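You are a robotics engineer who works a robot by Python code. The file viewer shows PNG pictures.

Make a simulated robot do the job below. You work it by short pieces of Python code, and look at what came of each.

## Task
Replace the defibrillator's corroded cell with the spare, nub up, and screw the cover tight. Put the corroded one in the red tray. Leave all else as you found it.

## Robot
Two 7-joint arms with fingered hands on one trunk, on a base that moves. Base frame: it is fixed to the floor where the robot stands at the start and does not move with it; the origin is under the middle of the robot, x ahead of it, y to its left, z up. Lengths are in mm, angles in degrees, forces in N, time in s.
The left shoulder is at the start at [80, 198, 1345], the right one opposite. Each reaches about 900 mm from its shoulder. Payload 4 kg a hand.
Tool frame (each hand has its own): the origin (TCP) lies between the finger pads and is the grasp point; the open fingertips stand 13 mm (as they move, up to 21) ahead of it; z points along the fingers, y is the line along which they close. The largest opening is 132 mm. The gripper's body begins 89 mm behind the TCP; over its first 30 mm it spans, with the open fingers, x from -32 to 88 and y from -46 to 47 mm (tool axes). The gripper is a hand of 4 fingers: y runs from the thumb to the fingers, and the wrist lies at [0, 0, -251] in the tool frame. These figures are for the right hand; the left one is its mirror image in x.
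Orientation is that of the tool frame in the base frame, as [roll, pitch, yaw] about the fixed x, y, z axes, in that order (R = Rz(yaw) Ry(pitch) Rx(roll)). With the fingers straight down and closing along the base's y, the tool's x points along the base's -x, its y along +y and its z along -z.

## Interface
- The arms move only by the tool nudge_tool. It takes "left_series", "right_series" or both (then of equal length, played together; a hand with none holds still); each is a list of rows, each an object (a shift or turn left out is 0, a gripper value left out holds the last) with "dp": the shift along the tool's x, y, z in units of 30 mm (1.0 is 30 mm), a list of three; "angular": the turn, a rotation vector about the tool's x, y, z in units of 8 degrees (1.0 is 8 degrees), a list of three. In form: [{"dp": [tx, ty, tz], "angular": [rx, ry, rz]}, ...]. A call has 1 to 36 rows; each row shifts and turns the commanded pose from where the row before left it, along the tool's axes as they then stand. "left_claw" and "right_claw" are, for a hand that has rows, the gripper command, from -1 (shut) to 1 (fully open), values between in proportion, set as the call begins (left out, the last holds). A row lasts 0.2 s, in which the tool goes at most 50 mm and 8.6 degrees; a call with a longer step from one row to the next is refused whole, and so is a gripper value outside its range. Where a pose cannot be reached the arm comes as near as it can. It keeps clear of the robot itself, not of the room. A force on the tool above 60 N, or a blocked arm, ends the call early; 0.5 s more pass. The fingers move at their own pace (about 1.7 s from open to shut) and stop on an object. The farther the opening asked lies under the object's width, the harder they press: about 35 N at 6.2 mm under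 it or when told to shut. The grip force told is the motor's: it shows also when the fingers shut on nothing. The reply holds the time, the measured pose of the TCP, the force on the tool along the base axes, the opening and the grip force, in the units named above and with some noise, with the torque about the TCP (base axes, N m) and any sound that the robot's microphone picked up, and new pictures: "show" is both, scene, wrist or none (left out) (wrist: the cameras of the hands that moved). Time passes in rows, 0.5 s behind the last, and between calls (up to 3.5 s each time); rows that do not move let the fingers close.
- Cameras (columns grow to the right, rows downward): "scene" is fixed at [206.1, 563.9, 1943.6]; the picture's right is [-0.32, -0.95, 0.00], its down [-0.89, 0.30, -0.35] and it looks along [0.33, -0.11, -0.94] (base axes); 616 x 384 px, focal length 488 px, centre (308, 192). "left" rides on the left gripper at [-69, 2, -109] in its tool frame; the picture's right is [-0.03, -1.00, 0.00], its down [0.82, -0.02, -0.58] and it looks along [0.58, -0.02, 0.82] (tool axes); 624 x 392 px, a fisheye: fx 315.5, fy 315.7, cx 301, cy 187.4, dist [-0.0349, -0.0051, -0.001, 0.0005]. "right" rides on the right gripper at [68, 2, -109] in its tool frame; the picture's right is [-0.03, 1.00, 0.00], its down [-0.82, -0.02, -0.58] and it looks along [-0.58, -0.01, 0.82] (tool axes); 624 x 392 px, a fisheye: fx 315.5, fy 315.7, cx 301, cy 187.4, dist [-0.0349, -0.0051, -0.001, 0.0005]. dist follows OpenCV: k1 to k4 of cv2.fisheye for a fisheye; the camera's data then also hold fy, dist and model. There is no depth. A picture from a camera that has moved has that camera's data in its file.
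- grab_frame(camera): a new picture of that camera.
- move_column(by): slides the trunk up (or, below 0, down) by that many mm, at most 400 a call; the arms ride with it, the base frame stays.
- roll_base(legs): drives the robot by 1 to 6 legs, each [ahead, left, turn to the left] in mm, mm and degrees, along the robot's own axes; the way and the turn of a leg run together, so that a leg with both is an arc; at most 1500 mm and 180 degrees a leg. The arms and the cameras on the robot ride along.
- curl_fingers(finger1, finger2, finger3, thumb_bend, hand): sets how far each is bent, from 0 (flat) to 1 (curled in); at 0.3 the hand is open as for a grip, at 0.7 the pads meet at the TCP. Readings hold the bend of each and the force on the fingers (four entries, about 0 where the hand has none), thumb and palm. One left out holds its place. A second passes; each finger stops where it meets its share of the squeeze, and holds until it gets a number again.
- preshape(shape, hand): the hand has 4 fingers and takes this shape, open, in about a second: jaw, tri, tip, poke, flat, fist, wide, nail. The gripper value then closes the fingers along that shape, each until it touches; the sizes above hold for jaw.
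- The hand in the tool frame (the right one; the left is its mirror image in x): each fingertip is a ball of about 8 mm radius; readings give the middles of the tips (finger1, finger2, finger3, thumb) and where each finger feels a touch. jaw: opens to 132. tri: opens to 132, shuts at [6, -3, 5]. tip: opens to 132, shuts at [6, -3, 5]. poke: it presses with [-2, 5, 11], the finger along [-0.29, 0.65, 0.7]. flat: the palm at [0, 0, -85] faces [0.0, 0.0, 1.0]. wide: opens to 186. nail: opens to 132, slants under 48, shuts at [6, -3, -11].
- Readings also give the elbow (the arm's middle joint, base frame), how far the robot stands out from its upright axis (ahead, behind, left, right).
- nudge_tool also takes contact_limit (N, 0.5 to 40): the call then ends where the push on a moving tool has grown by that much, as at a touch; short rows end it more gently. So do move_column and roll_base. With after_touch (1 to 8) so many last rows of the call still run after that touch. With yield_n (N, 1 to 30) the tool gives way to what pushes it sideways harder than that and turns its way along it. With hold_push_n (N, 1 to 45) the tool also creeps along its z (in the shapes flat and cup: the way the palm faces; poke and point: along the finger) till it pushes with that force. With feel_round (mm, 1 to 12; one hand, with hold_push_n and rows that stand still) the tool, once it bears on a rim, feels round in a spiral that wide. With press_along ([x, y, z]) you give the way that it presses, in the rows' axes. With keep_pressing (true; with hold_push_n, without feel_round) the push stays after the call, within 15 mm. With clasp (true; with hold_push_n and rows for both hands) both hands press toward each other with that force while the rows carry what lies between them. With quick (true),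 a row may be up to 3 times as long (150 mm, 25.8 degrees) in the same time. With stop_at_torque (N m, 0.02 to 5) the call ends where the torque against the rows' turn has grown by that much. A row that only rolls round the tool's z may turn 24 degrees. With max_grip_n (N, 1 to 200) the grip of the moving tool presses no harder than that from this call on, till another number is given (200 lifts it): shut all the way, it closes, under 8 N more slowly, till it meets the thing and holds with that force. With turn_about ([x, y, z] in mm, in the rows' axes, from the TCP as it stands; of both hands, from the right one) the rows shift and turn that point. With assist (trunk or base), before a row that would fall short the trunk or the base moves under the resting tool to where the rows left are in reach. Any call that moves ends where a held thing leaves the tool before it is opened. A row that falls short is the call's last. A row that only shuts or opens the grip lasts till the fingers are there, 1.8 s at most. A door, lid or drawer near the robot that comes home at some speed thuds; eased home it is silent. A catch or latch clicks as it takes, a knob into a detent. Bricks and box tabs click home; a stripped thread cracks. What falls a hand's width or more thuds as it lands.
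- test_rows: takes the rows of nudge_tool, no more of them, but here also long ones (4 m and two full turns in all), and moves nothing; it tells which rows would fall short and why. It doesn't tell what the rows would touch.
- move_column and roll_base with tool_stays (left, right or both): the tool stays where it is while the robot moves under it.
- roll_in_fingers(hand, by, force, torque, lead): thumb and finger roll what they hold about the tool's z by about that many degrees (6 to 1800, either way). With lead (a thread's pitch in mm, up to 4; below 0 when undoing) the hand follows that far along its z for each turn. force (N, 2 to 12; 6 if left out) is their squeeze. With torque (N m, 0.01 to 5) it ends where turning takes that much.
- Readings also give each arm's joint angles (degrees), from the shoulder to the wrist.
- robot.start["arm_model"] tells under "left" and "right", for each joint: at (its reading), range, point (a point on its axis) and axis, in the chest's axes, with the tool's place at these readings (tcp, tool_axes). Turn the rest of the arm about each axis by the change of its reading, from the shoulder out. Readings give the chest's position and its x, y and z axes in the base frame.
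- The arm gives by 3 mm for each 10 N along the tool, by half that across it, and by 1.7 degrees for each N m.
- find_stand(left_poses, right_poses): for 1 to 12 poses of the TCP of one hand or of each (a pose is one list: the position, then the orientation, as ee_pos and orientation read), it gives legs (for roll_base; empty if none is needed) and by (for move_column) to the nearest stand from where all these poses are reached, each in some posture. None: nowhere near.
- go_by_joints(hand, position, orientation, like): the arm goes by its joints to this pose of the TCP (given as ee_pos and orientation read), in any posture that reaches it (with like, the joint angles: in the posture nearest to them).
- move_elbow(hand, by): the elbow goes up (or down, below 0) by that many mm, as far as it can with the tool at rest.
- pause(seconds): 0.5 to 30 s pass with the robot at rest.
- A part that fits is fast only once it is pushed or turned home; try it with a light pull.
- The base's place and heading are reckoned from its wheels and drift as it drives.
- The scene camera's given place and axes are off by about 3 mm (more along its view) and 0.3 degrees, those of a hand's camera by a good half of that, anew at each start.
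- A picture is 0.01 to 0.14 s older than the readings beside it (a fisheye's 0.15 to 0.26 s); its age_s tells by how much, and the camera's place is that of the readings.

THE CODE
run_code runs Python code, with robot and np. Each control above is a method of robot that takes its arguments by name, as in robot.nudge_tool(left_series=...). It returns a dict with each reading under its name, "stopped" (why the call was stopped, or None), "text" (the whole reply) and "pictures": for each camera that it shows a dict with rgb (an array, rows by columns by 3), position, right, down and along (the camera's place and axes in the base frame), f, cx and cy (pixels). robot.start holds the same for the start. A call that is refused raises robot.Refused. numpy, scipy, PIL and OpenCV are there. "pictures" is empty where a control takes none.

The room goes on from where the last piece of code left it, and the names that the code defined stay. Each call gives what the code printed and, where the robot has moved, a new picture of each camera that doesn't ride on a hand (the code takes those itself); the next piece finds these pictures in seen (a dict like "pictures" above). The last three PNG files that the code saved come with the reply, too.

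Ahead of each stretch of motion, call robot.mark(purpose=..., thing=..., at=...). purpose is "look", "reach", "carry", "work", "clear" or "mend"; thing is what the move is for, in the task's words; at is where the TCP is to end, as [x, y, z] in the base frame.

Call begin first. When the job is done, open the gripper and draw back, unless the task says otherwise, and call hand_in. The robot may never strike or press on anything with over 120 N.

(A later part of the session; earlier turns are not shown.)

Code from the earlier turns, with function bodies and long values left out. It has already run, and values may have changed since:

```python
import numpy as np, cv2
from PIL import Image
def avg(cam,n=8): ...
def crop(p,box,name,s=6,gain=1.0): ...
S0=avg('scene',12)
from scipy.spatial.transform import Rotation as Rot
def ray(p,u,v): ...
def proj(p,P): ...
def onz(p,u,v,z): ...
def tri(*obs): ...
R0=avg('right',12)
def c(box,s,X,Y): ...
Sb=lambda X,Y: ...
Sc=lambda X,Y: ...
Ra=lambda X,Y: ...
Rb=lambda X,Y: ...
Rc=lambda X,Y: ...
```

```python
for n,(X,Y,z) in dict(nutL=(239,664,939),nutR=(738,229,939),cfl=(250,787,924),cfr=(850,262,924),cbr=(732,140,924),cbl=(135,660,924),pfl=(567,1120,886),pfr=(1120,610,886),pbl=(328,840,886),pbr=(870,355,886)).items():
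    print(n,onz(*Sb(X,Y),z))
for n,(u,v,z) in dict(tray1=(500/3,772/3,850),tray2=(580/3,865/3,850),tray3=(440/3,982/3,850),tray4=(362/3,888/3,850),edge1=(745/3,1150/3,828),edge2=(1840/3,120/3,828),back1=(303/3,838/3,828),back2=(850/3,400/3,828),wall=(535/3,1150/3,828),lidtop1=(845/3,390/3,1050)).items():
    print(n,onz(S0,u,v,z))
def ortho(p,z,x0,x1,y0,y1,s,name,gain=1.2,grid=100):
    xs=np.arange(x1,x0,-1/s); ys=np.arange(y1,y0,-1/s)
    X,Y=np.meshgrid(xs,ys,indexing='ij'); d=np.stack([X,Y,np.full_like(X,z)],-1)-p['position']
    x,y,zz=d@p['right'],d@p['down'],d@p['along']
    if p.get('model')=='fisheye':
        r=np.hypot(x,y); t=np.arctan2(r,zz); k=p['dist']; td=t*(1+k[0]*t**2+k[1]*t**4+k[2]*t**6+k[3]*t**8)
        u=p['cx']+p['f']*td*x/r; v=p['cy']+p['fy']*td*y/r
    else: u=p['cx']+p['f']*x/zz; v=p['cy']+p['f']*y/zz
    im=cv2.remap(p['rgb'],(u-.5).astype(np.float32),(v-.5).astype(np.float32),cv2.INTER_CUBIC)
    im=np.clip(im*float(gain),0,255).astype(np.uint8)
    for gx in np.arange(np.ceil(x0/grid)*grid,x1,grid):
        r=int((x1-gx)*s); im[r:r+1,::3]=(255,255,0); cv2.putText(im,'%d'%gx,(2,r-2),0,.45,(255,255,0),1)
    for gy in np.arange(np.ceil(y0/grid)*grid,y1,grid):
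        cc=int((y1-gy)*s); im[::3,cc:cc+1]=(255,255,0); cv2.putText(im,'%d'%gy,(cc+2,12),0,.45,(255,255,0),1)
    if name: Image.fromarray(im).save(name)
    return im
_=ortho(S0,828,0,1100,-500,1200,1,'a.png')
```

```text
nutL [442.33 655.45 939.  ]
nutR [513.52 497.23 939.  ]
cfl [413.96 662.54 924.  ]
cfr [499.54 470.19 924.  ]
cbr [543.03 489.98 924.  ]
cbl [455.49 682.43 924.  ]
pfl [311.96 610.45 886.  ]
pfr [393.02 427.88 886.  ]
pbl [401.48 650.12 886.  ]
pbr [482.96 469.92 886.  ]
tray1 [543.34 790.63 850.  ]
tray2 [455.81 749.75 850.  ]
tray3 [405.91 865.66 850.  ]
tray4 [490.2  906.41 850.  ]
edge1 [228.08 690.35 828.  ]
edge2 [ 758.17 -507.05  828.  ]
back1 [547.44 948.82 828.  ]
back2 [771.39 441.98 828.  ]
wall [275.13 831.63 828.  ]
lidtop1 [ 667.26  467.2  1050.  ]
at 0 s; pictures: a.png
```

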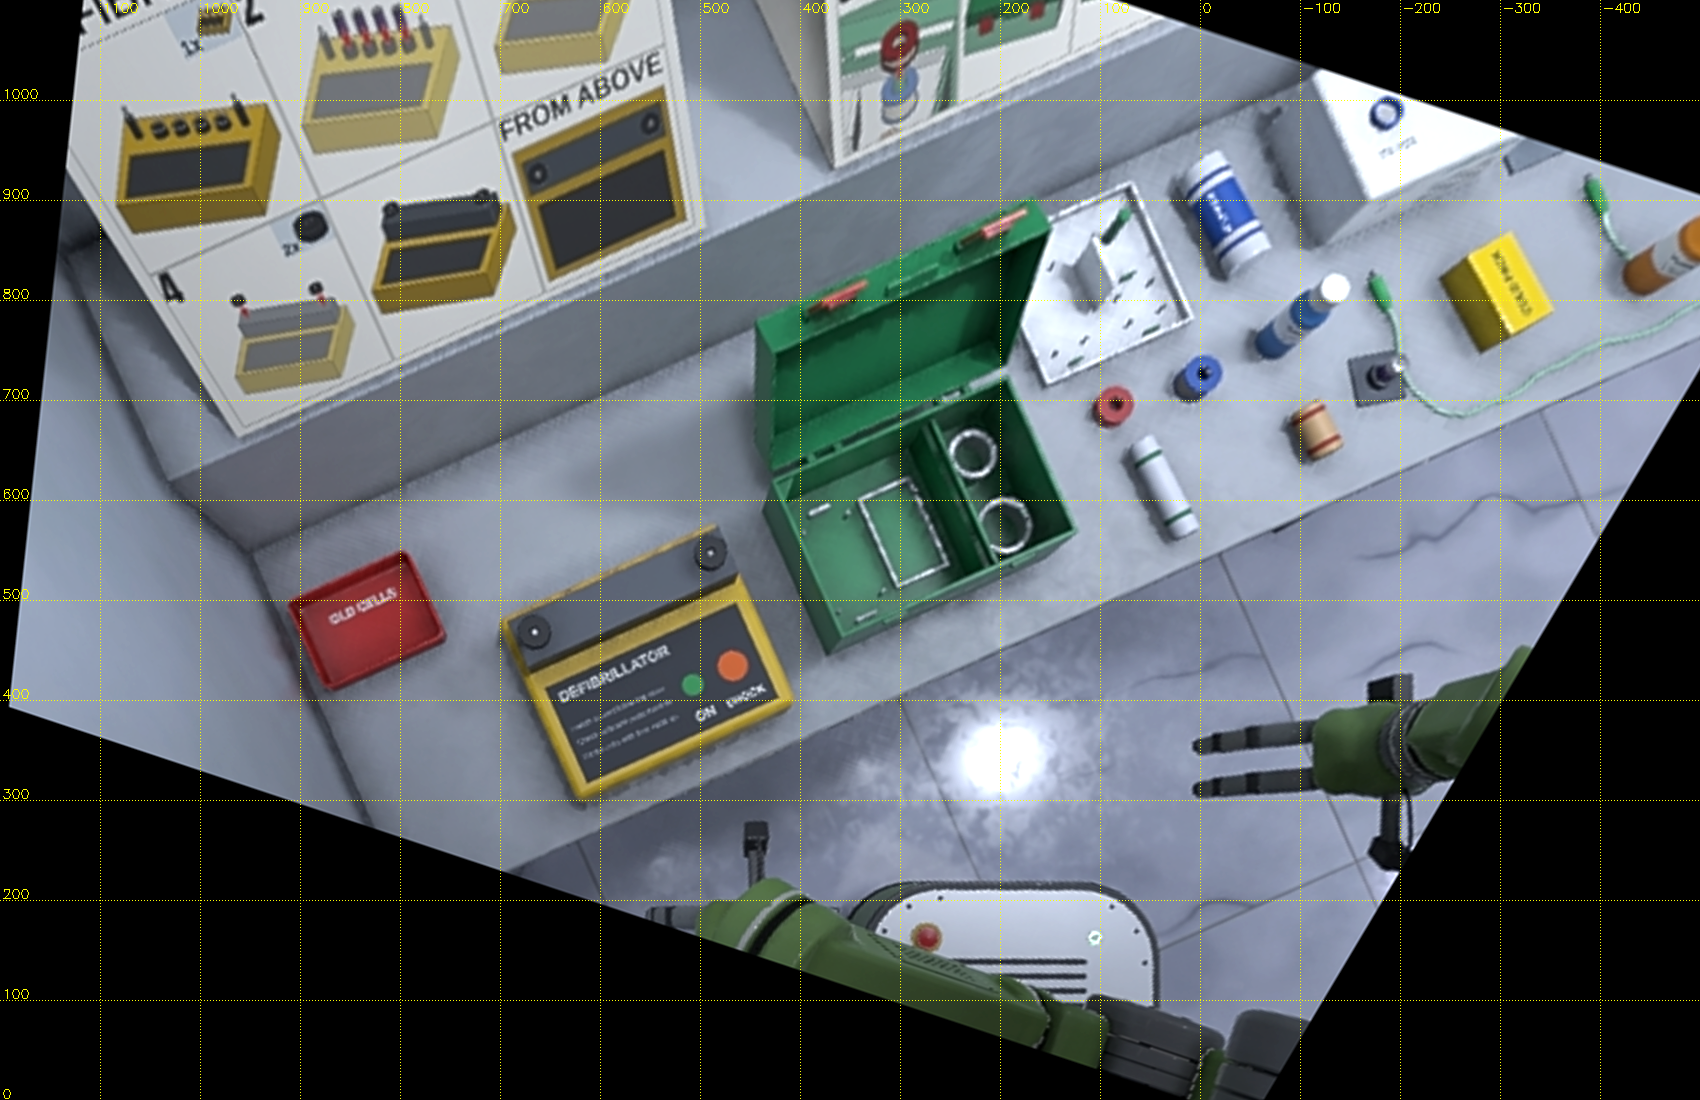

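```python
L0=avg('left',6)
TH=np.radians(23.9); NA=np.array([np.cos(TH),np.sin(TH),0]); NB=np.array([-np.sin(TH),np.cos(TH),0]); NZ=np.array([0,0,1.])
def ab(P): P=np.array(P,float); return np.array([P@NA,P@NB,P[2]])
def xyz(a,b,z): return a*NA+b*NB+z*NZ
print('estop',tri((S0,1322/3,1046/3),(L0,849/2,83/2)))
print('led',tri((S0,1532/3,971/3),(L0,992/2,115/2)))
zb=tri((S0,1532/3,971/3),(L0,992/2,115/2))[0][2]
for uv in[(1290,968),(1400,928),(1510,900),(1590,925),(1650,1030),(1220,1060)]: print('base rim',onz(S0,uv[0]/3,uv[1]/3,zb))
for uv in[(850,25),(1000,62),(1032,130),(1005,250),(760,230),(800,303),(815,212),(975,232)]: print('base rim L',onz(L0,uv[0]/2,uv[1]/2,zb))
for uv in[(352,312),(470,470),(1000,42),(1035,252),(515,470),(760,378)]: print('floor',ab(onz(R0,uv[0]/2,uv[1]/2,0)))
for uv in[(405,5),(505,205)]: print('wall floor',ab(onz(L0,uv[0]/2,uv[1]/2,0)))
AM=robot.start['arm_model']
def fk(hand,q,allp=False):
    m=AM[hand]; R=np.eye(3); t=np.zeros(3); pts=[]
    for i in range(7):
        p=np.array(m['point'][i]); ax=np.array(m['axis'][i]); ax=ax/np.linalg.norm(ax)
        pts.append(R@p+t)
        Ri=Rot.from_rotvec(ax*np.radians(q[i]-m['at'][i])).as_matrix()
        t=t+R@(p-Ri@p); R=R@Ri
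    P=R@np.array(m['tcp'])+t; RR=R@np.array(m['tool_axes']).T
    return (P,RR,np.array(pts)) if allp else (P,RR)
from scipy.optimize import least_squares
def ik(hand,P,R,q0):
    rg=np.array(AM[hand]['range'])
    def f(q):
        p,r=fk(hand,q); return np.r_[p-P,300*Rot.from_matrix(r@R.T).as_rotvec(),0.01*(q-q0)]
    s=least_squares(f,np.clip(q0,rg[:,0]+.1,rg[:,1]-.1),bounds=(rg[:,0],rg[:,1])); return s.x,np.linalg.norm(s.fun[:6])
def Rdown(yaw): return Rot.from_euler('xyz',[180,0,yaw],degrees=True).as_matrix()
for h in('left','right'):
  for d in (300,400,500,550,600,620):
    for dz in(-430,-500):
        sy=198 if h=='left' else -198
        q,e=ik(h,np.array([80+d,sy,dz]),Rdown(180),np.array(AM[h]['at']))
        print(h,d,dz,q.round(0),round(e,1),fk(h,q,True)[2][2:4,[0,2]].round(0).ravel())
```

```text
estop (array([139.7, 112.6, 208.9]), [0.0, 0.0])
led (array([ 139.8, -140.5,  230.8]), [0.0, 0.0])
base rim [229.48 118.47 230.8 ]
base rim [230.63 -18.74 230.8 ]
base rim [ 219.42 -152.41  230.8 ]
base rim [ 164.91 -226.72  230.8 ]
base rim [  40.27 -236.71  230.8 ]
base rim [162.7  231.77 230.8 ]
base rim L [229.97 129.78 230.8 ]
base rim L [ 231.05 -139.59  230.8 ]
base rim L [ 133.22 -232.58  230.8 ]
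base rim L [ -91.38 -237.26  230.8 ]
base rim L [-101.86  229.16  230.8 ]
base rim L [-224.65  142.69  230.8 ]
base rim L [-65.36 145.59 230.8 ]
base rim L [ -66.55 -158.73  230.8 ]
floor [ 562.45 -837.07    0.  ]
floor [1057.72 -843.66    0.  ]
floor [551.88 610.47   0.  ]
floor [1049.18  612.9     0.  ]
floor [1103.35 -740.08    0.  ]
floor [1093.39 -116.32    0.  ]
wall floor [542.22 650.72   0.  ]
wall floor [117.57 654.89   0.  ]
left 300 -430 [ 15. -31.  51.  98. 110. 164. 172.] 84.4 [  -4. -144.   85. -289.]
left 300 -500 [ 15.   2. -12. 126. 110. 164. 172.] 85.7 [  84. -168.   89. -339.]
left 400 -430 [ 10.  -4.  36.  85. 107. 164. 172.] 98.1 [  68. -167.  187. -289.]
left 400 -500 [ 10.  19. -12. 108. 108. 164. 172.] 102.4 [ 133. -159.  188. -321.]
left 500 -430 [  6.  37. -12.  92. 106. 164. 172.] 107.2 [ 180. -134.  283. -270.]
left 500 -500 [  7.  34. -12.  91. 107. 164. 172.] 126.6 [ 172. -139.  268. -281.]
left 550 -430 [  6.  44. -12.  83. 105. 164. 172.] 118.8 [ 196. -120.  315. -243.]
left 550 -500 [  6.  40. -12.  84. 106. 164. 172.] 146.2 [ 186. -129.  296. -260.]
left 600 -430 [  5.  49. -12.  78. 105. 164. 172.] 138.9 [ 206. -109.  336. -221.]
left 600 -500 [  6.  45. -12.  79. 106. 164. 172.] 171.2 [ 197. -119.  317. -241.]
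left 620 -430 [  5.  51. -12.  76. 105. 164. 172.] 149.2 [ 210. -105.  343. -213.]
left 620 -500 [  5.  46. -12.  78. 106. 164. 172.] 182.6 [ 200. -116.  324. -234.]
right 300 -430 [ -0. -45.  76.  78. 126. 140.  36.] 0.0 [ -39. -120.   80. -244.]
right 300 -500 [ -0. -41.  65.  75. 137. 124.  47.] 0.0 [ -30. -128.   73. -265.]
right 400 -430 [ -0. -18.  69.  58. 127. 138.  37.] 0.0 [  27. -159.  179. -239.]
right 400 -500 [ -0. -16.  58.  57. 137. 123.  47.] 0.0 [  33. -161.  173. -261.]
right 500 -430 [ -0.  11.  50.  43. 133. 130.  43.] 0.0 [ 111. -165.  275. -215.]
right 500 -500 [ -0.  13.  41.  41. 142. 115.  52.] 0.0 [ 117. -164.  273. -234.]
right 550 -430 [ -0.  27.  36.  35. 137. 123.  47.] 0.0 [ 156. -149.  323. -191.]
right 550 -500 [ -0.  31.  26.  32. 146. 108.  56.] 0.0 [ 165. -144.  326. -206.]
right 600 -430 [ -0.  50.  15.  26. 144. 111.  54.] 0.0 [ 207. -109.  374. -148.]
right 600 -500 [ -0.  67. -12.  19. 154.  88.  64.] 2.6 [ 234.  -65.  393. -131.]
right 620 -430 [ -0.  68.  -5.  20. 149. 100.  59.] 0.1 [ 235.  -62.  401. -106.]
right 620 -500 [ -0.  68. -12.  19. 155.  86.  65.] 17.2 [ 235.  -63.  394. -128.]
at 0 s; pictures: none, as the robot has not moved
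```

```python
def chk(hand,a,b,z,yaw,a0,b0,H):
    P=np.array([a-a0,b-b0,z-H]); 
    q0=np.array([0,0,50,60,130,130,0.]) 
    q,e=ik(hand,P,Rdown(yaw),q0); return q.round(0),round(e,1),(fk(hand,q,True)[2][3]+[a0,b0,H]).round(0)
for H in(1345,1400):
  print('H',H)
  for n,h,a,b,z,yaw in[('nutR hi','left',670,246,1030,90),('nutR','left',670,246,935,90),('nutL hi','left',670,420,1000,90),('nutL','left',670,420,935,90),('nutL -90','left',670,420,935,-90),('nutR -90','left',670,246,935,-90),('cover','left',670,333,905,90),('park','left',790,333,845,90),('tray','left',768,555,850,90),('nutpark','left',600,520,835,90),
     ('spare','right',587,-448,855,150),('spare hi','right',587,-448,1000,150),('wait','right',560,-160,1020,180),('slot','right',670,381,915,270),('slot hi','right',670,381,1000,270),('slot r','right',670,285,915,270),('mid','right',600,0,1000,210)]:
    print(n,*chk(h,a,b,z,yaw,230,170,H))
print(ab(onz(S0,1060/3,727/3,828)),ab(onz(S0,922/3,550/3,912)),ab(onz(S0,1292/3,497/3,912)),ab(onz(S0,1143/3,365/3,912)))
for z in(1040,1060,1080): print(z,ab(onz(S0,878/3,420/3,z)),ab(onz(S0,845/3,390/3,z)))
for z in(950,1000,1050):print('shelf',z,ab(onz(S0,178/3,782/3,z)),ab(onz(S0,262/3,703/3,z)))
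```

```text
H 1345
nutR hi [-18. -26.  95.  50. 106. 164. 124.] 2.0 [ 399.  337. 1167.]
nutR [-18. -14.  53.  79. 106. 164. 124.] 0.0 [ 399.  337. 1075.]
nutL hi [  8. -29.  87.  60. 106. 164.  97.] 0.0 [ 387.  378. 1140.]
nutL [  8. -18.  56.  81. 106. 164.  97.] 0.0 [ 387.  378. 1075.]
nutL -90 [  8. -31.  81.  59. 126. 140. -62.] 0.0 [ 373.  376. 1121.]
nutR -90 [-18. -25.  75.  60. 124. 143. -38.] 0.0 [ 387.  341. 1114.]
cover [ -5. -10.  36.  92. 106. 164. 111.] 0.0 [ 385.  360. 1045.]
park [ -4.  14.  26.  61. 136. 125. 140.] 0.0 [ 484.  355. 1076.]
tray [ 22.  17.  26.  57. 137. 124. 115.] 0.0 [ 484.  439. 1086.]
nutpark [ 28. -19.  35.  90. 130. 135. 102.] 0.0 [ 332.  379. 1035.]
spare [ 57.  16.  34.  49. 139. 121.  22.] 0.0 [ 417. -192. 1101.]
spare hi [ 56.  13.  59.  42. 118. 150.   2.] 0.0 [ 425. -203. 1163.]
wait [ 28. -56.  95.  81. 106. 164. -12.] 11.7 [ 303.  -25. 1143.]
slot [-49.  27.  33.  41. 135. 126.   4.] 0.0 [ 467.  151. 1143.]
slot hi [-49.  27.  47.  37. 124. 142.  -7.] 0.0 [ 472.  157. 1181.]
slot r [-41.   5.  51.  51. 129. 136. -10.] 0.0 [ 442.   86. 1114.]
mid [ -6. -53.  95.  75. 108. 161.  -6.] 0.0 [ 314.  -28. 1143.]
H 1400
nutR hi [-18. -21.  73.  66. 106. 164. 124.] 0.0 [ 399.  337. 1170.]
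nutR [-18.  -5.  28.  91. 117. 152. 135.] 0.0 [ 392.  339. 1094.]
nutL hi [  8. -20.  61.  77. 106. 164.  97.] 0.0 [ 387.  378. 1140.]
nutL [  8. -10.  33.  90. 117. 151. 109.] 0.0 [ 380.  377. 1095.]
nutL -90 [  8. -26.  66.  65. 132. 132. -57.] 0.0 [ 369.  376. 1144.]
nutR -90 [-18. -20.  61.  66. 130. 134. -31.] 0.0 [ 382.  342. 1138.]
cover [ -5. -10.  31.  89. 126. 140. 131.] 0.0 [ 371.  361. 1091.]
park [ -4.  16.  21.  54. 144. 111. 148.] 0.0 [ 485.  354. 1127.]
tray [ 22.  19.  21.  50. 145. 110. 122.] 0.0 [ 486.  439. 1137.]
nutpark [ 28. -19.  32.  83. 140. 119. 112.] 0.0 [ 328.  377. 1086.]
spare [ 57.  19.  26.  44. 145. 108.  29.] 0.0 [ 419. -194. 1148.]
spare hi [ 56.  13.  47.  48. 126. 140.   9.] 0.0 [ 421. -198. 1186.]
wait [ 28. -51.  84.  82. 114. 155.  -4.] 0.0 [ 302.  -25. 1173.]
slot [-49.  29.  26.  39. 142. 114.  11.] 0.0 [ 467.  151. 1185.]
slot hi [-49.  26.  38.  40. 132. 132.   0.] 0.0 [ 469.  153. 1209.]
slot r [-41.   7.  41.  52. 137. 124.  -2.] 0.0 [ 438.   84. 1149.]
mid [ -6. -45.  76.  83. 115. 153.   1.] 0.0 [ 309.  -28. 1156.]
[559.   158.72 828.  ] [717.27 160.58 912.  ] [558.57 -78.52 912.  ] [715.83 -75.26 912.  ]
1040 [ 771.07  152.18 1040.  ] [ 803.61  153.72 1040.  ]
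1060 [ 763.23  158.37 1060.  ] [ 795.05  159.88 1060.  ]
1080 [ 755.39  164.57 1080.  ] [ 786.49  166.04 1080.  ]
shelf 950 [923.91 664.14 950.  ] [932.49 590.17 950.  ]
shelf 1000 [ 898.39  652.46 1000.  ] [ 906.55  582.22 1000.  ]
shelf 1050 [ 872.88  640.78 1050.  ] [ 880.6   574.26 1050.  ]
at 0 s; pictures: none, as the robot has not moved
```

```python
from scipy.interpolate import CubicSpline, PchipInterpolator
from scipy.spatial.transform import Slerp
ST=dict(robot.start)
def upd(r):
    global ST
    ST={**ST,**{k:v for k,v in r.items()}}; return r
def pose(h): return np.array(ST[h+'_ee_pos'],float),Rot.from_euler('xyz',ST[h+'_orientation'],degrees=True).as_matrix()
def to_rows(P0,R0_,poses):
    rows=[];P,R=P0,R0_
    for Pn,Rn in poses:
        rows.append({'dp':[float(x) for x in R.T@(Pn-P)/30],'angular':[float(x) for x in np.degrees(Rot.from_matrix(R.T@Rn).as_rotvec())/8]}); P,R=Pn,Rn
    return rows
def dense(P0,R0_,wps):
    Ps=np.array([P0]+[np.array(w[0],float) for w in wps]); Rs=[R0_]
    for w in wps: Rs.append(Rs[-1] if w[1] is None else w[1])
    seg=[max(np.linalg.norm(Ps[i+1]-Ps[i]),5.5*np.degrees(Rot.from_matrix(Rs[i].T@Rs[i+1]).magnitude()),1e-3) for i in range(len(wps))]
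    s=np.r_[0,np.cumsum(seg)]
    f=PchipInterpolator(s,Ps); g=Slerp(s,Rot.from_matrix(np.array(Rs)))
    return f,g,s[-1]
def plan(h,wps,n=None,step=38,start=None):
    P0,R0_=start if start is not None else pose(h)
    f,g,L=dense(P0,R0_,wps)
    if n is None: n=max(2,int(np.ceil(L/step))+ (2 if L>60 else 1))
    w=np.ones(n)
    if n>=5: w[0]=w[-1]=.35; w[1]=w[-2]=.75
    elif n>=3: w[0]=w[-1]=.6
    ss=np.clip(np.cumsum(w)/w.sum()*L,0,L)
    return to_rows(P0,R0_,[(f(x),g(x).as_matrix()) for x in ss])
def show(r,hands=('left','right')):
    print('t',r.get('t'),'stopped:',r.get('stopped'))
    for h in hands:
        if h+'_ee_pos' in r: print(h,'pos',r[h+'_ee_pos'],'ab',ab(r[h+'_ee_pos']),'ori',r[h+'_orientation'],'F',r[h+'_contact_force'],'M',r[h+'_moment'],'open',r[h+'_opening'],'grip',r[h+'_finger_force'],'\n   tips',r[h+'_fingertips'],'ff',r[h+'_finger forces'],'q',r[h+'_joint angles'])
    known=('t:','left_','right_','trunk travel','robot x','stands out','chest')
    ex=[l for l in r['text'].split('\n') if not l.startswith(known)]
    if ex: print(' | '.join(ex))
def both(lw,rw,step=38):
    n=max(len(plan('left',lw,step=step)),len(plan('right',rw,step=step)))
    return plan('left',lw,n),plan('right',rw,n)
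lw=[([370,390,994],Rdown(140)),([455,230,994],Rdown(110)),([440,76,994],Rdown(90))]
rw=[([400,-150,994],Rdown(170)),([400,-380,994],Rdown(150))]
Ls,Rs=both(lw,rw); print(len(Ls))
print(robot.test_rows(left_series=Ls,right_series=Rs)['text'])
print(robot.find_stand(right_poses=[[*xyz(670,381,915),180,0,294]],left_poses=[[*xyz(768,555,850),180,0,114]])['text'])
```

```text
17
left hand would fall short: row 5, 6, 7, 8, 9, 10, 11, 12, 13, 14, 15, 16, 17 (row 5: the arm would meet the robot's body; short by 20.0 mm and 4.0 degrees; another posture of the arm reaches the last pose; with assist the robot looks for a place from which the rows are in reach)
right hand would fall short: row 11, 12, 13, 14, 15, 16, 17 (row 11: the arm would meet the robot's body; short by 4.0 mm and 0.0 degrees; another posture of the arm reaches the last pose; with assist the robot looks for a place from which the rows are in reach)
left fingertips at the last pose, as now bent (base frame): [[513.0, 57.0, 989.0], [513.0, 93.0, 989.0], [365.0, 93.0, 989.0], [365.0, 57.0, 989.0]]
right fingertips at the last pose, as now bent (base frame): [[421.0, -307.0, 988.0], [452.0, -325.0, 988.0], [378.0, -453.0, 988.0], [347.0, -435.0, 988.0]]
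legs: [[225.0, 375.0, 0.0]]
by: 0.0
at 0 s; pictures: scene
```

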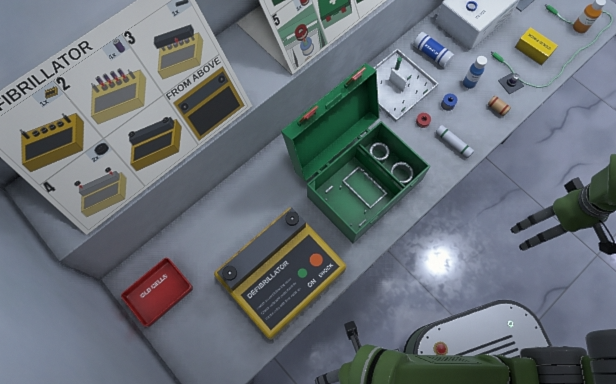

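```python
def test(h,wps,**k):
    r=robot.test_rows(**{h+'_series':plan(h,wps,**k)}); return r['text'].split('\n')[0]
for z in(994,940):
  for x in(470,500,530):
    print(z,x,test('left',[([400,470,z],Rdown(140)),([x,250,z],Rdown(110)),([x,76,z],Rdown(90))],n=30))
for z in(994,940):
  for x in(430,460,490):
    print('R',z,x,test('right',[([x,-100,z],Rdown(170)),([x,-380,z],Rdown(150))],n=20))
for z in(940,880,790):
    print('in',z,test('left',[([400,470,z],Rdown(140)),([560,250,z],Rdown(90)),([560,198,z],Rdown(90)),([300,198,z],Rdown(90))],n=36))
```

```text
994 470 every row is in reach
994 500 every row is in reach
994 530 every row is in reach
940 470 every row is in reach
940 500 every row is in reach
940 530 every row is in reach
R 994 430 every row is in reach
R 994 460 every row is in reach
R 994 490 every row is in reach
R 940 430 every row is in reach
R 940 460 every row is in reach
R 940 490 every row is in reach
in 940 every row is in reach
in 880 every row is in reach
in 790 every row is in reach
at 0 s; pictures: scene
```

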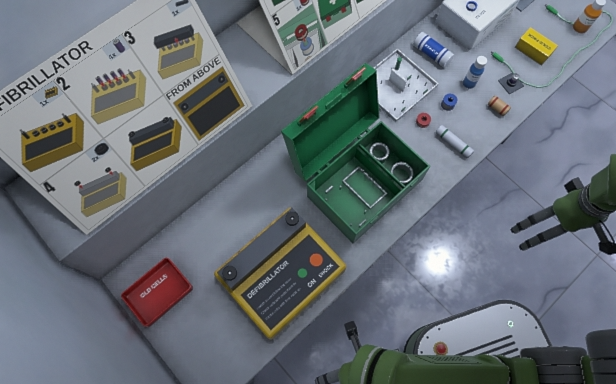

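```python
for z in(900,920,940,960): print('bottle top',z,ab(onz(*Sc(526,485),z)))
print('bottle base',ab(onz(*Sc(428,668),828)))
lw=[([390,440,994],Rdown(145)),([475,250,994],Rdown(112)),([470,61,994],Rdown(90))]
rw=[([425,-130,994],Rdown(160)),([420,-420,994],Rdown(110))]
Ls,Rs=both(lw,rw); t=robot.test_rows(left_series=Ls,right_series=Rs)['text']; print(len(Ls),t)
if 'short' not in t:
    robot.mark(purpose='reach',thing="cover's right thumb nut",at=[513,497,994])
    r=upd(robot.nudge_tool(left_series=Ls,right_series=Rs,left_claw=-0.1,right_claw=-0.2,show='wrist')); show(r)
    L1=r['pictures']['left'];R1=r['pictures']['right']
    crop(L1,(0,0,624,392),'a.png',2,1.3); crop(R1,(0,0,624,392),'b.png',2,1.3)
```

```text
bottle top 900 [ 670.25 -394.    900.  ]
bottle top 920 [ 665.39 -378.17  920.  ]
bottle top 940 [ 660.54 -362.34  940.  ]
bottle top 960 [ 655.68 -346.51  960.  ]
bottle base [ 662.38 -371.81  828.  ]
19 every row is in reach
left fingertips at the last pose, as now bent (base frame): [[543.0, 42.0, 990.0], [543.0, 78.0, 990.0], [395.0, 78.0, 989.0], [395.0, 42.0, 989.0]]
right fingertips at the last pose, as now bent (base frame): [[483.0, -378.0, 988.0], [495.0, -412.0, 988.0], [356.0, -463.0, 988.0], [344.0, -429.0, 988.0]]
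t 5.0 stopped: None
left pos [470.9, 57.0, 992.5] ab [ 453.62 -138.67  992.5 ] ori [-179.9, -0.2, 90.3] F [0.2, 0.2, 0.0] M [0.04, -0.01, 0.02] open 58.8 grip 0.1 
   tips [[-18.7, 36.4, 4.5], [17.5, 38.4, 5.0], [18.0, -37.2, 5.0], [-17.5, -36.5, 5.2]] ff [0.0, 0.0, 0.0, 0.0, 0.1, 0.0] q [-19.7, -13.7, 75.2, 55.9, 108.3, 161.1, 128.3]
right pos [420.1, -422.2, 993.0] ab [ 213.03 -556.2   993.  ] ori [-180.0, -0.5, 109.8] F [0.2, -0.3, 0.2] M [0.0, -0.01, 0.01] open 52.1 grip 0.0 
   tips [[17.9, 33.8, 4.8], [-18.6, 33.9, 4.4], [-18.2, -33.8, 4.4], [17.5, -33.6, 5.5]] ff [0.0, 0.0, 0.0, 0.0, 0.0, 0.0] q [33.6, -14.9, 75.1, 57.7, 105.6, 164.4, 52.1]
left joints allow a turn about the tool's z of: [310.0, -40.0] | right joints allow a turn about the tool's z of: [120.0, -240.0]
at 5 s; pictures: scene, a.png, b.png
```

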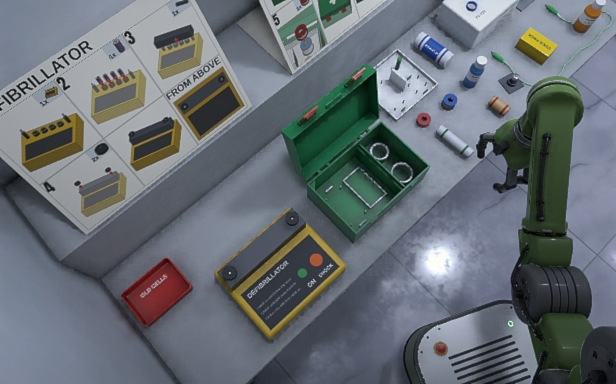

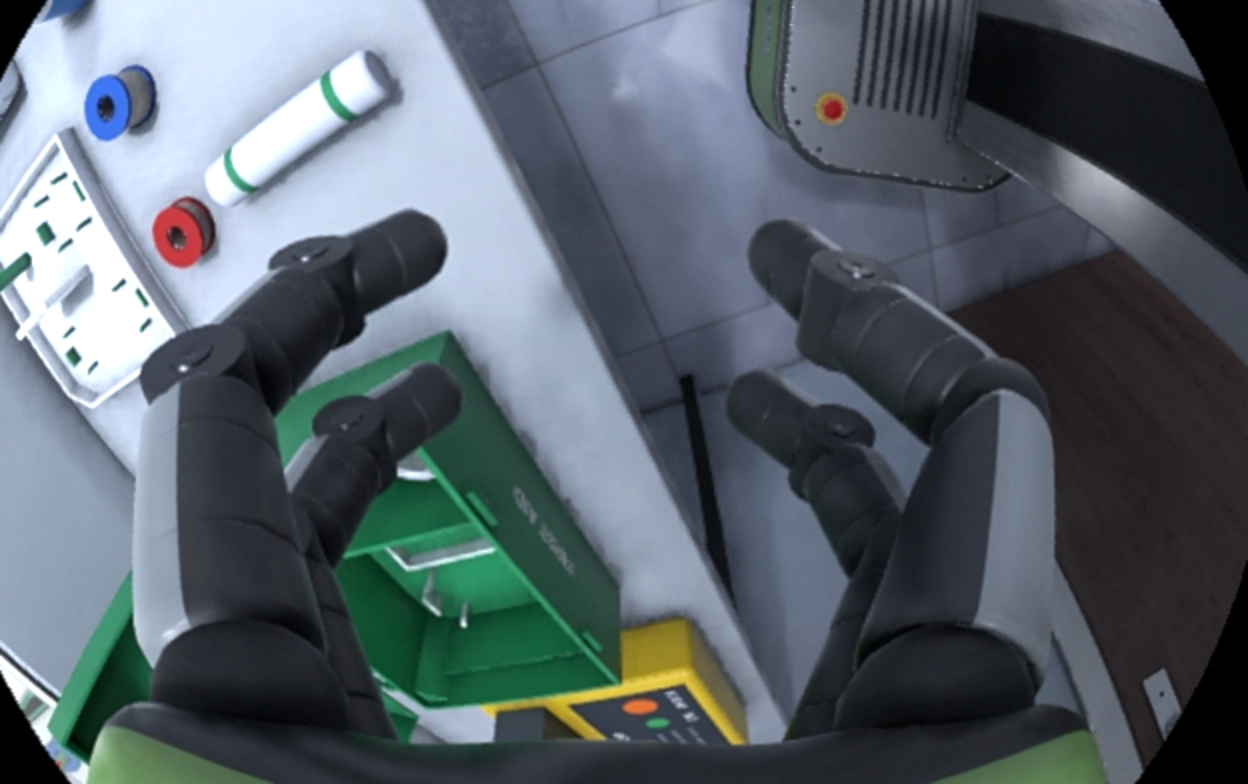

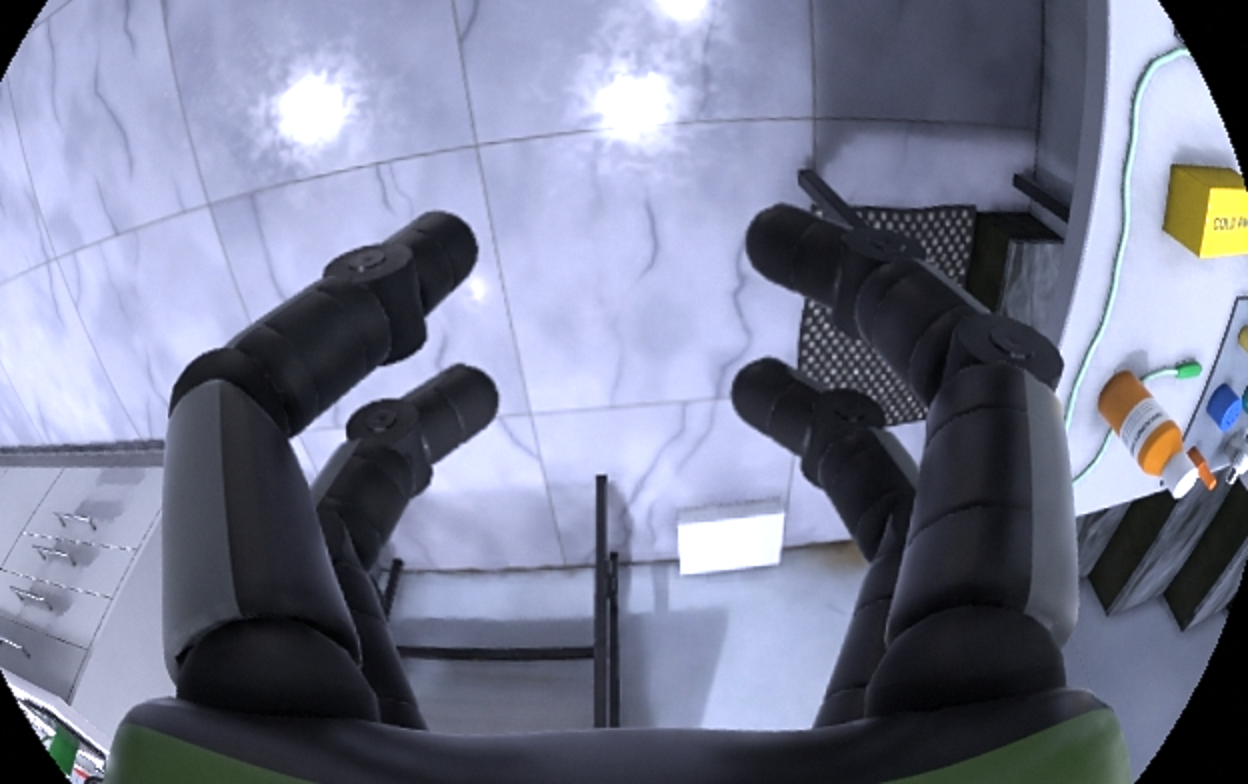

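```python
r=upd(robot.roll_base(legs=[[158,224,23.9]])); show(r); print(r['robot x, y, heading'],r['chest position'],ab(r['chest position']),r['chest axes'])
L2=avg('left',6);R2=avg('right',6)
crop(L2,(0,0,624,392),'a.png',2,1.3); crop(R2,(0,0,624,392),'b.png',2,1.1)
```

```text
t 7.5 stopped: None
left pos [518.0, 495.2, 992.9] ab [674.21 242.88 992.9 ] ori [-179.9, 0.0, 114.0] F [0.0, -0.6, 0.0] M [-0.03, 0.0, -0.04] open 58.8 grip 0.1 
   tips [[-18.7, 36.4, 4.5], [17.5, 38.4, 5.0], [18.0, -37.2, 5.0], [-17.5, -36.5, 5.2]] ff [0.0, 0.1, 0.0, 0.0, 0.0, 0.0] q [-19.6, -13.8, 75.2, 55.9, 108.3, 161.1, 128.2]
right pos [666.2, 34.2, 993.2] ab [ 622.93 -238.64  993.2 ] ori [180.0, -0.1, 133.5] F [-0.8, 0.4, -0.5] M [-0.04, -0.01, 0.0] open 52.1 grip 0.1 
   tips [[17.9, 33.8, 4.8], [-18.6, 33.9, 4.4], [-18.2, -33.8, 4.4], [17.5, -33.6, 5.5]] ff [0.1, 0.0, 0.1, 0.0, 0.0, 0.1] q [33.5, -15.3, 74.8, 58.6, 105.8, 164.1, 52.3]
[113.9, 253.6, 23.9] [112.7, 250.7, 1349.2] [ 204.61  183.54 1349.2 ] [[0.915, 0.4034, -0.0023], [-0.4034, 0.915, 0.0], [0.0021, 0.0009, 1.0]]
at 8 s; pictures: scene, a.png, b.png
```

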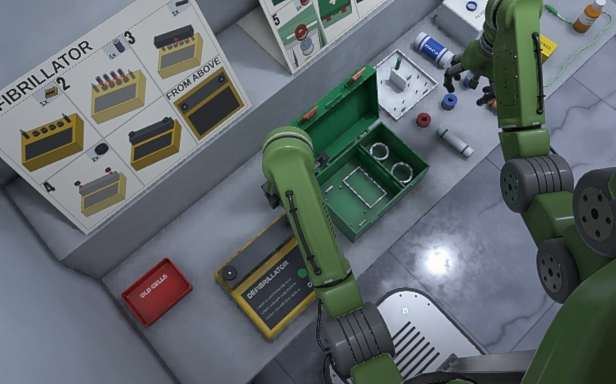

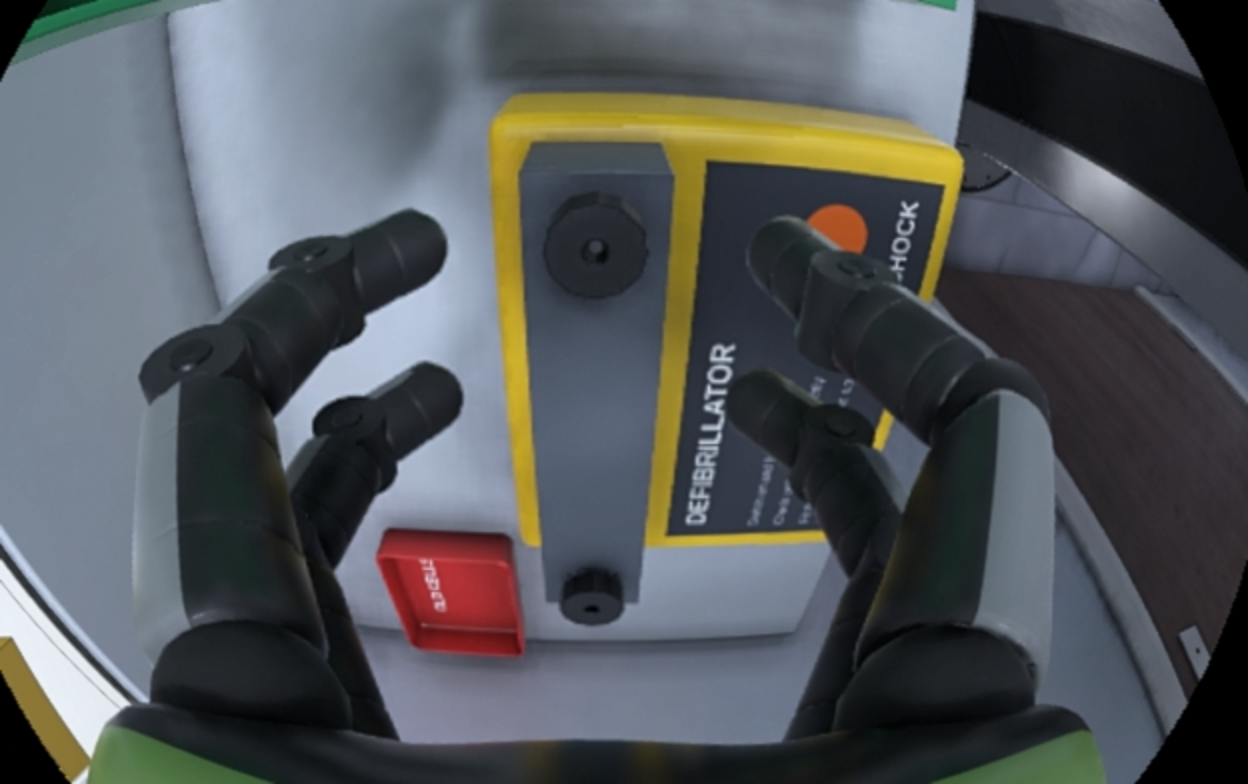

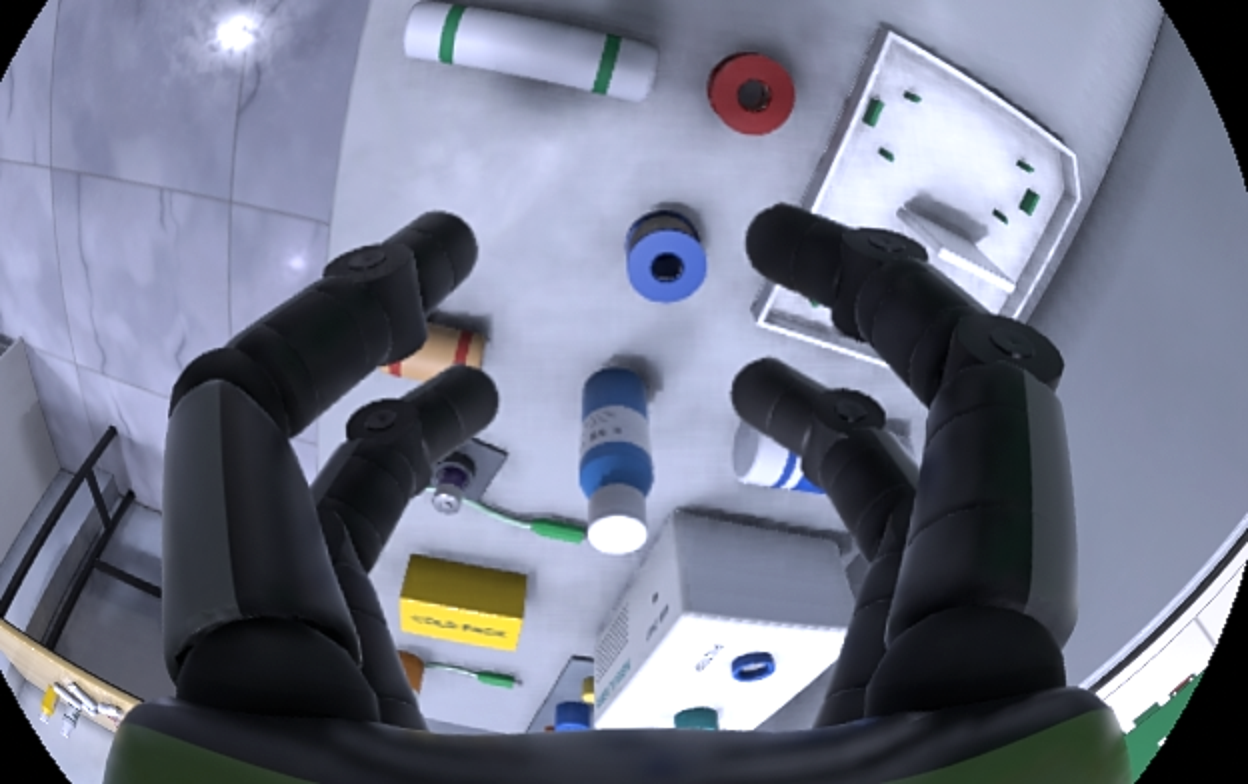

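```python
r=upd(robot.preshape(shape='tip',hand='left')); show(r,['left'])
L3=avg('left',8)
crop(L3,(0,0,624,392),'a.png',2,1.3)
crop(L2,(240,55,360,165),'b.png',10,2.2)
crop(L2,(250,255,340,325),'c.png',12,2.2)
print({k:v for k,v in L2.items() if k!='rgb'});print({k:v for k,v in L3.items() if k!='rgb'})
```

```text
t 8.4 stopped: None
left pos [518.3, 493.8, 993.8] ab [673.92 241.47 993.8 ] ori [-179.9, 0.0, 114.0] F [-0.7, -0.4, -0.1] M [-0.02, -0.01, 0.01] open 124.7 grip 0.0 
   tips [[-18.1, 73.5, 6.2], [18.0, 74.3, 5.9], [17.9, -72.9, 5.8], [-18.2, -71.7, 6.0]] ff [0.0, 0.0, 0.1, 0.0, 0.1, 0.0] q [-19.6, -13.7, 75.2, 55.9, 108.3, 161.1, 128.2]
{'position': array([ 547.2,  432.3, 1102.8]), 'right': array([-0.9 , -0.43,  0.  ]), 'down': array([-0.35,  0.74,  0.58]), 'along': array([-0.25,  0.52, -0.82]), 'f': 315.5, 'cx': 301.0, 'cy': 187.4, 'fy': 315.7, 'dist': array([-0.03, -0.01, -0.  ,  0.  ]), 'model': 'fisheye', 'age_s': 0.228}
{'position': array([ 547.7,  431.3, 1101.6]), 'right': array([-0.9 , -0.43,  0.  ]), 'down': array([-0.35,  0.74,  0.58]), 'along': array([-0.25,  0.52, -0.81]), 'f': 315.5, 'cx': 301.0, 'cy': 187.4, 'fy': 315.7, 'dist': array([-0.03, -0.01, -0.  ,  0.  ]), 'model': 'fisheye', 'age_s': 0.244}
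at 9 s; pictures: scene, a.png, b.png, c.png
```

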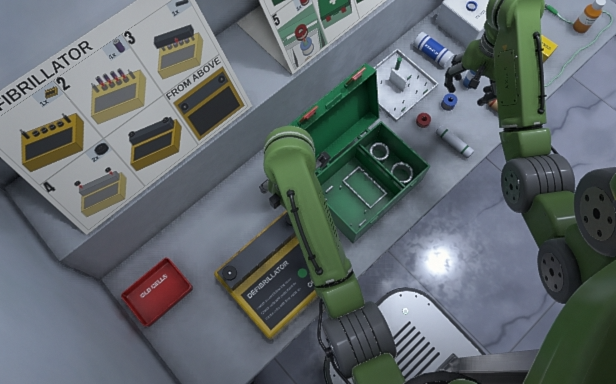

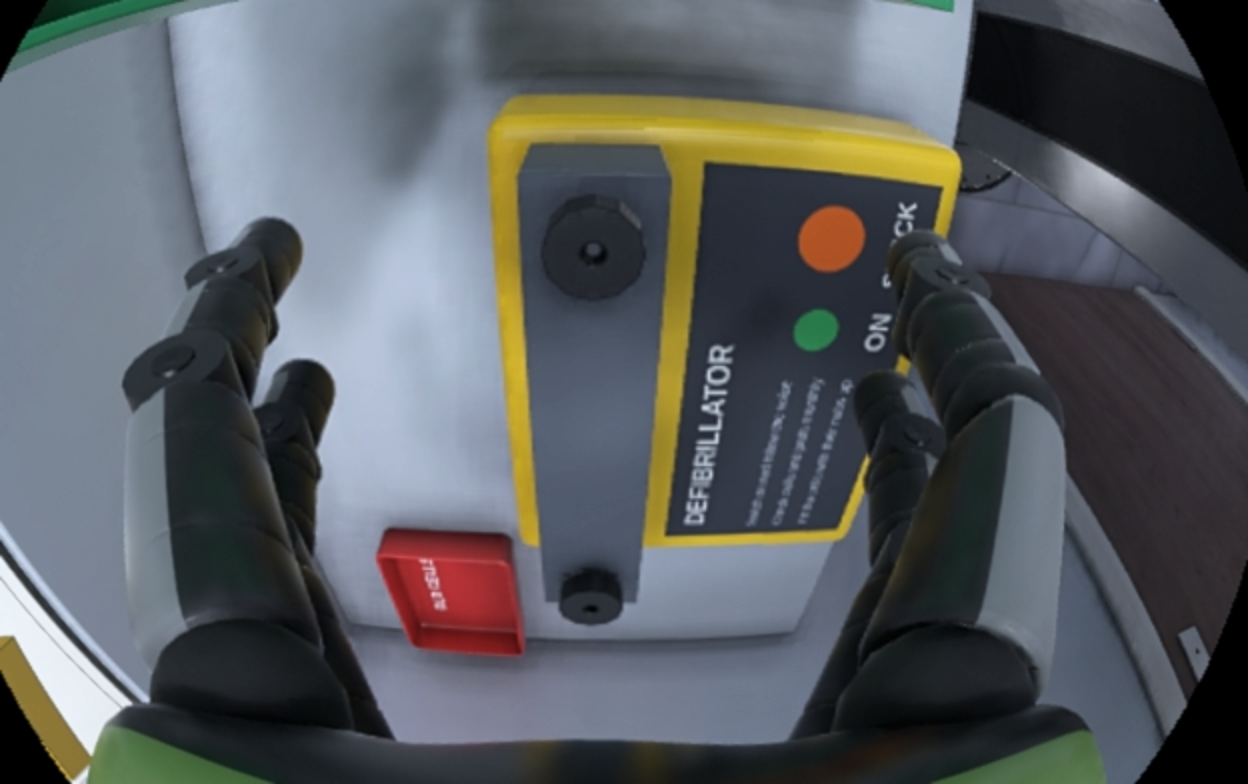

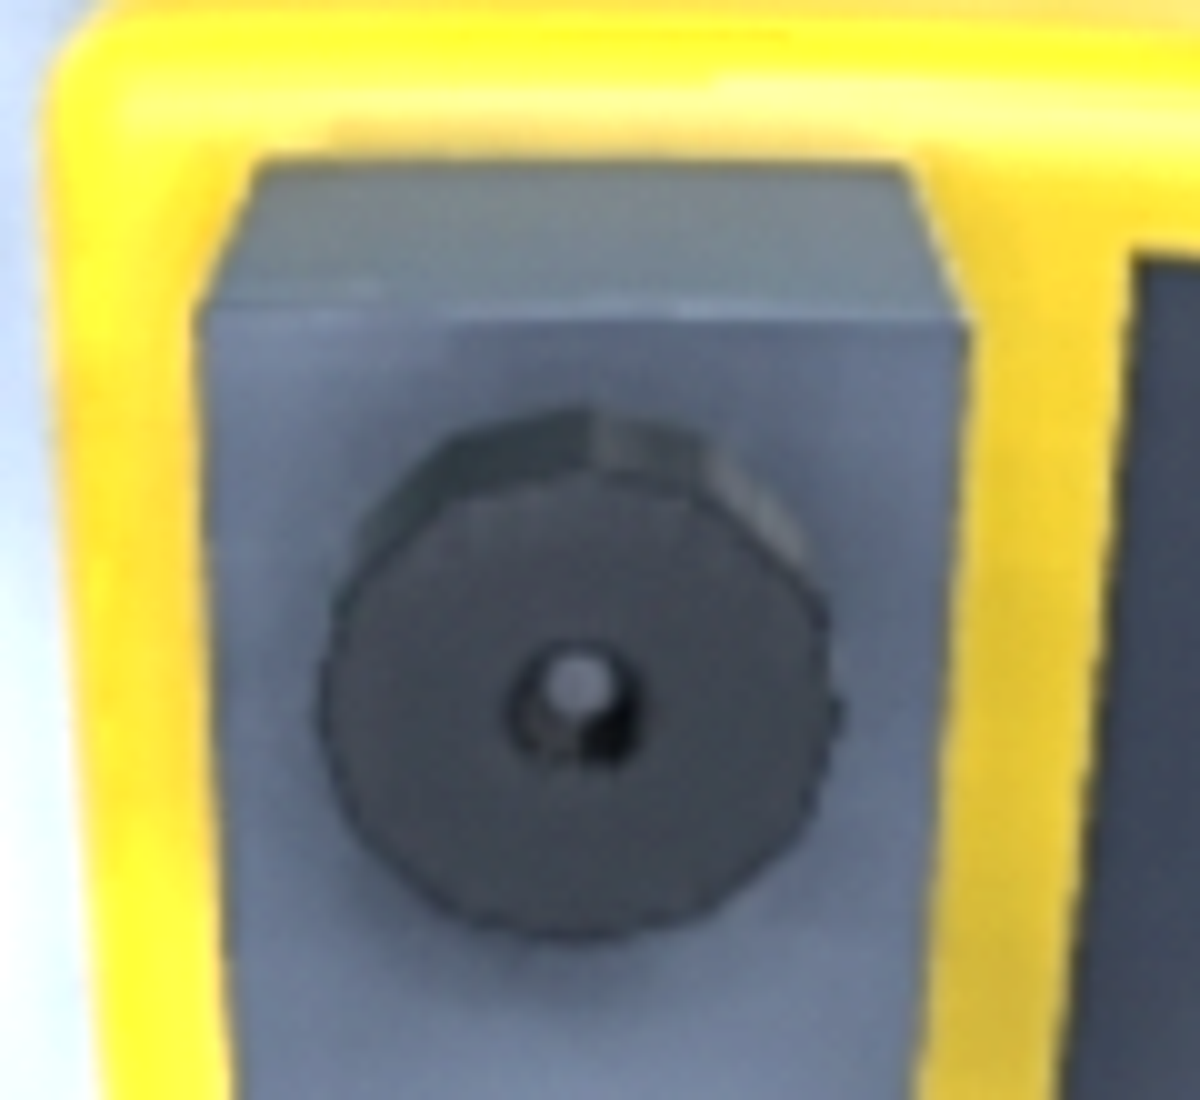

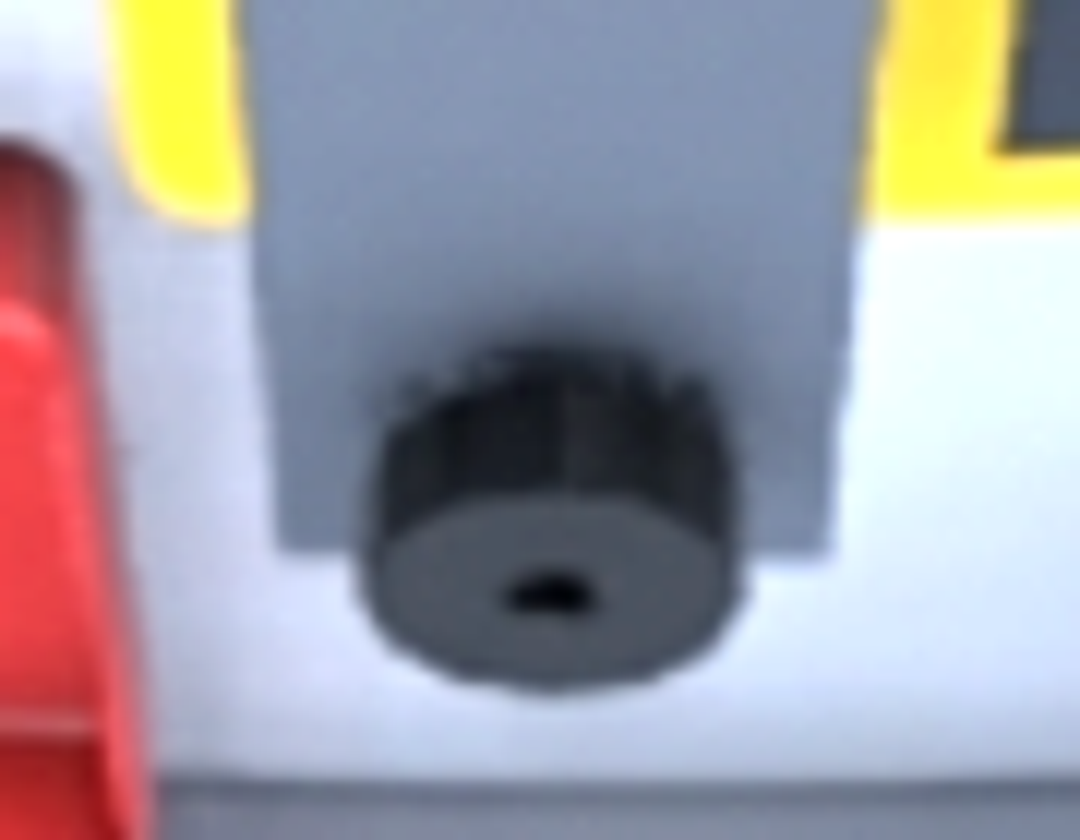

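```python
B=lambda X,Y:(L2,*c((240,55),10,X,Y)); C=lambda X,Y:(L2,*c((250,255),12,X,Y))
for z in(935,938,941):
    p1=ab(onz(*B(578,708),z));p2=ab(onz(*C(553,595),z))
    s1=ab(onz(*Sb(738,229),z-4));s2=ab(onz(*Sb(239,664),z-4))
    print(z,p1,p2,np.linalg.norm(p1-p2),'scene',s1,s2,np.linalg.norm(s1-s2),'dia',np.linalg.norm(onz(*B(318,705),z)-onz(*B(838,712),z)),'hole',np.linalg.norm(onz(*B(505,708),z)-onz(*B(648,708),z)))
for z in(921,924,927):
    print(z,[ab(onz(*o,z)).round(1) for o in(B(197,308),B(972,325),C(278,553),C(833,556))])
    print('   scene',[ab(onz(*o,z)).round(1) for o in(Sb(732,140),Sb(850,262),Sb(135,660),Sb(250,787))])
def dz(top,bot,ztop):
    P=onz(*top,ztop); o,d=ray(*bot); t=((P-o)[:2]@d[:2])/(d[:2]@d[:2]); return ztop-(o+t*d)[2]
print('nut h',dz(B(592,472),B(590,405),938),dz(C(565,490),C(565,352),938))
print('cover h',dz(B(197,308),B(260,160),924),dz(B(972,325),B(905,165),924))
print('stud below top',dz(B(578,708),B(579,684),938))
print('stud dia',np.linalg.norm(onz(*B(543,684),933)-onz(*B(615,684),933)))
for n,uv in dict(t1=(378,552),t2=(512,552),t3=(525,656),t4=(412,652)).items(): print(n,ab(onz(L2,uv[0]/2,uv[1]/2,850)))
print('back edge',ab(onz(L2,175/2,100/2,828)),ab(onz(L2,205/2,250/2,828)),'front',ab(onz(L2,970/2,60/2,828)),'wall',ab(onz(L2,650/2,640/2,828)))
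print('defib',[ab(onz(L2,u/2,v/2,880)).round(0) for u,v in[(492,125),(962,155),(523,543),(848,535)]],ab(onz(L2,515/2,95/2,830)))
```

```text
935 [674.89 248.8  935.  ] [672.64 429.22 935.  ] 180.43470894593645 scene [672.96 245.06 931.  ] [671.96 419.95 931.  ] 174.88615888770187 dia 30.230879004517902 hole 8.295001852791753
938 [674.9  247.46 938.  ] [672.69 424.65 938.  ] 177.20882022819018 scene [672.2  245.62 934.  ] [671.21 419.98 934.  ] 174.36802884951987 dia 29.690398450205898 hole 8.146700270203088
941 [674.9  246.11 941.  ] [672.74 420.08 941.  ] 173.9829315104441 scene [671.44 246.17 937.  ] [670.45 420.02 937.  ] 173.8498988113379 dia 29.149917895893893 hole 7.998398687614446
921 [array([698.2, 228.8, 921. ]), array([651.9, 228.7, 921. ]), array([695.9, 445.1, 921. ]), array([648.8, 444. , 921. ])]
   scene [array([695.8, 227.4, 921. ]), array([647.9, 226.9, 921. ]), array([693.7, 439.4, 921. ]), array([647.6, 438. , 921. ])]
924 [array([697.9, 227.9, 924. ]), array([652.3, 227.8, 924. ]), array([695.5, 440.6, 924. ]), array([649.2, 439.5, 924. ])]
   scene [array([695., 228., 924.]), array([647.2, 227.5, 924. ]), array([692.9, 439.4, 924. ]), array([646.9, 438. , 924. ])]
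927 [array([697.5, 227. , 927. ]), array([652.7, 226.9, 927. ]), array([695.2, 436.1, 927. ]), array([649.6, 435.1, 927. ])]
   scene [array([694.2, 228.6, 927. ]), array([646.5, 228.1, 927. ]), array([692.1, 439.4, 927. ]), array([646.2, 438. , 927. ])]
nut h 11.736355394694897 13.290518776633462
cover h 36.363777286547815 39.69217564657674
stud below top 3.4290529212644287
stud dia 4.209707461325032
t1 [817.65 504.02 850.  ]
t2 [723.86 493.8  850.  ]
t3 [724.7 634.6 850. ]
t4 [822.39 643.98 850.  ]
back edge [891.09 203.28 828.  ] [889.71 290.34 828.  ] front [499.16 179.69 828.  ] wall [621.35 641.06 828.  ]
defib [array([713., 223., 880.]), array([528., 219., 880.]), array([711., 447., 880.]), array([523., 443., 880.])] [711.05 220.69 830.  ]
at 9 s; pictures: none, as the robot has not moved
```

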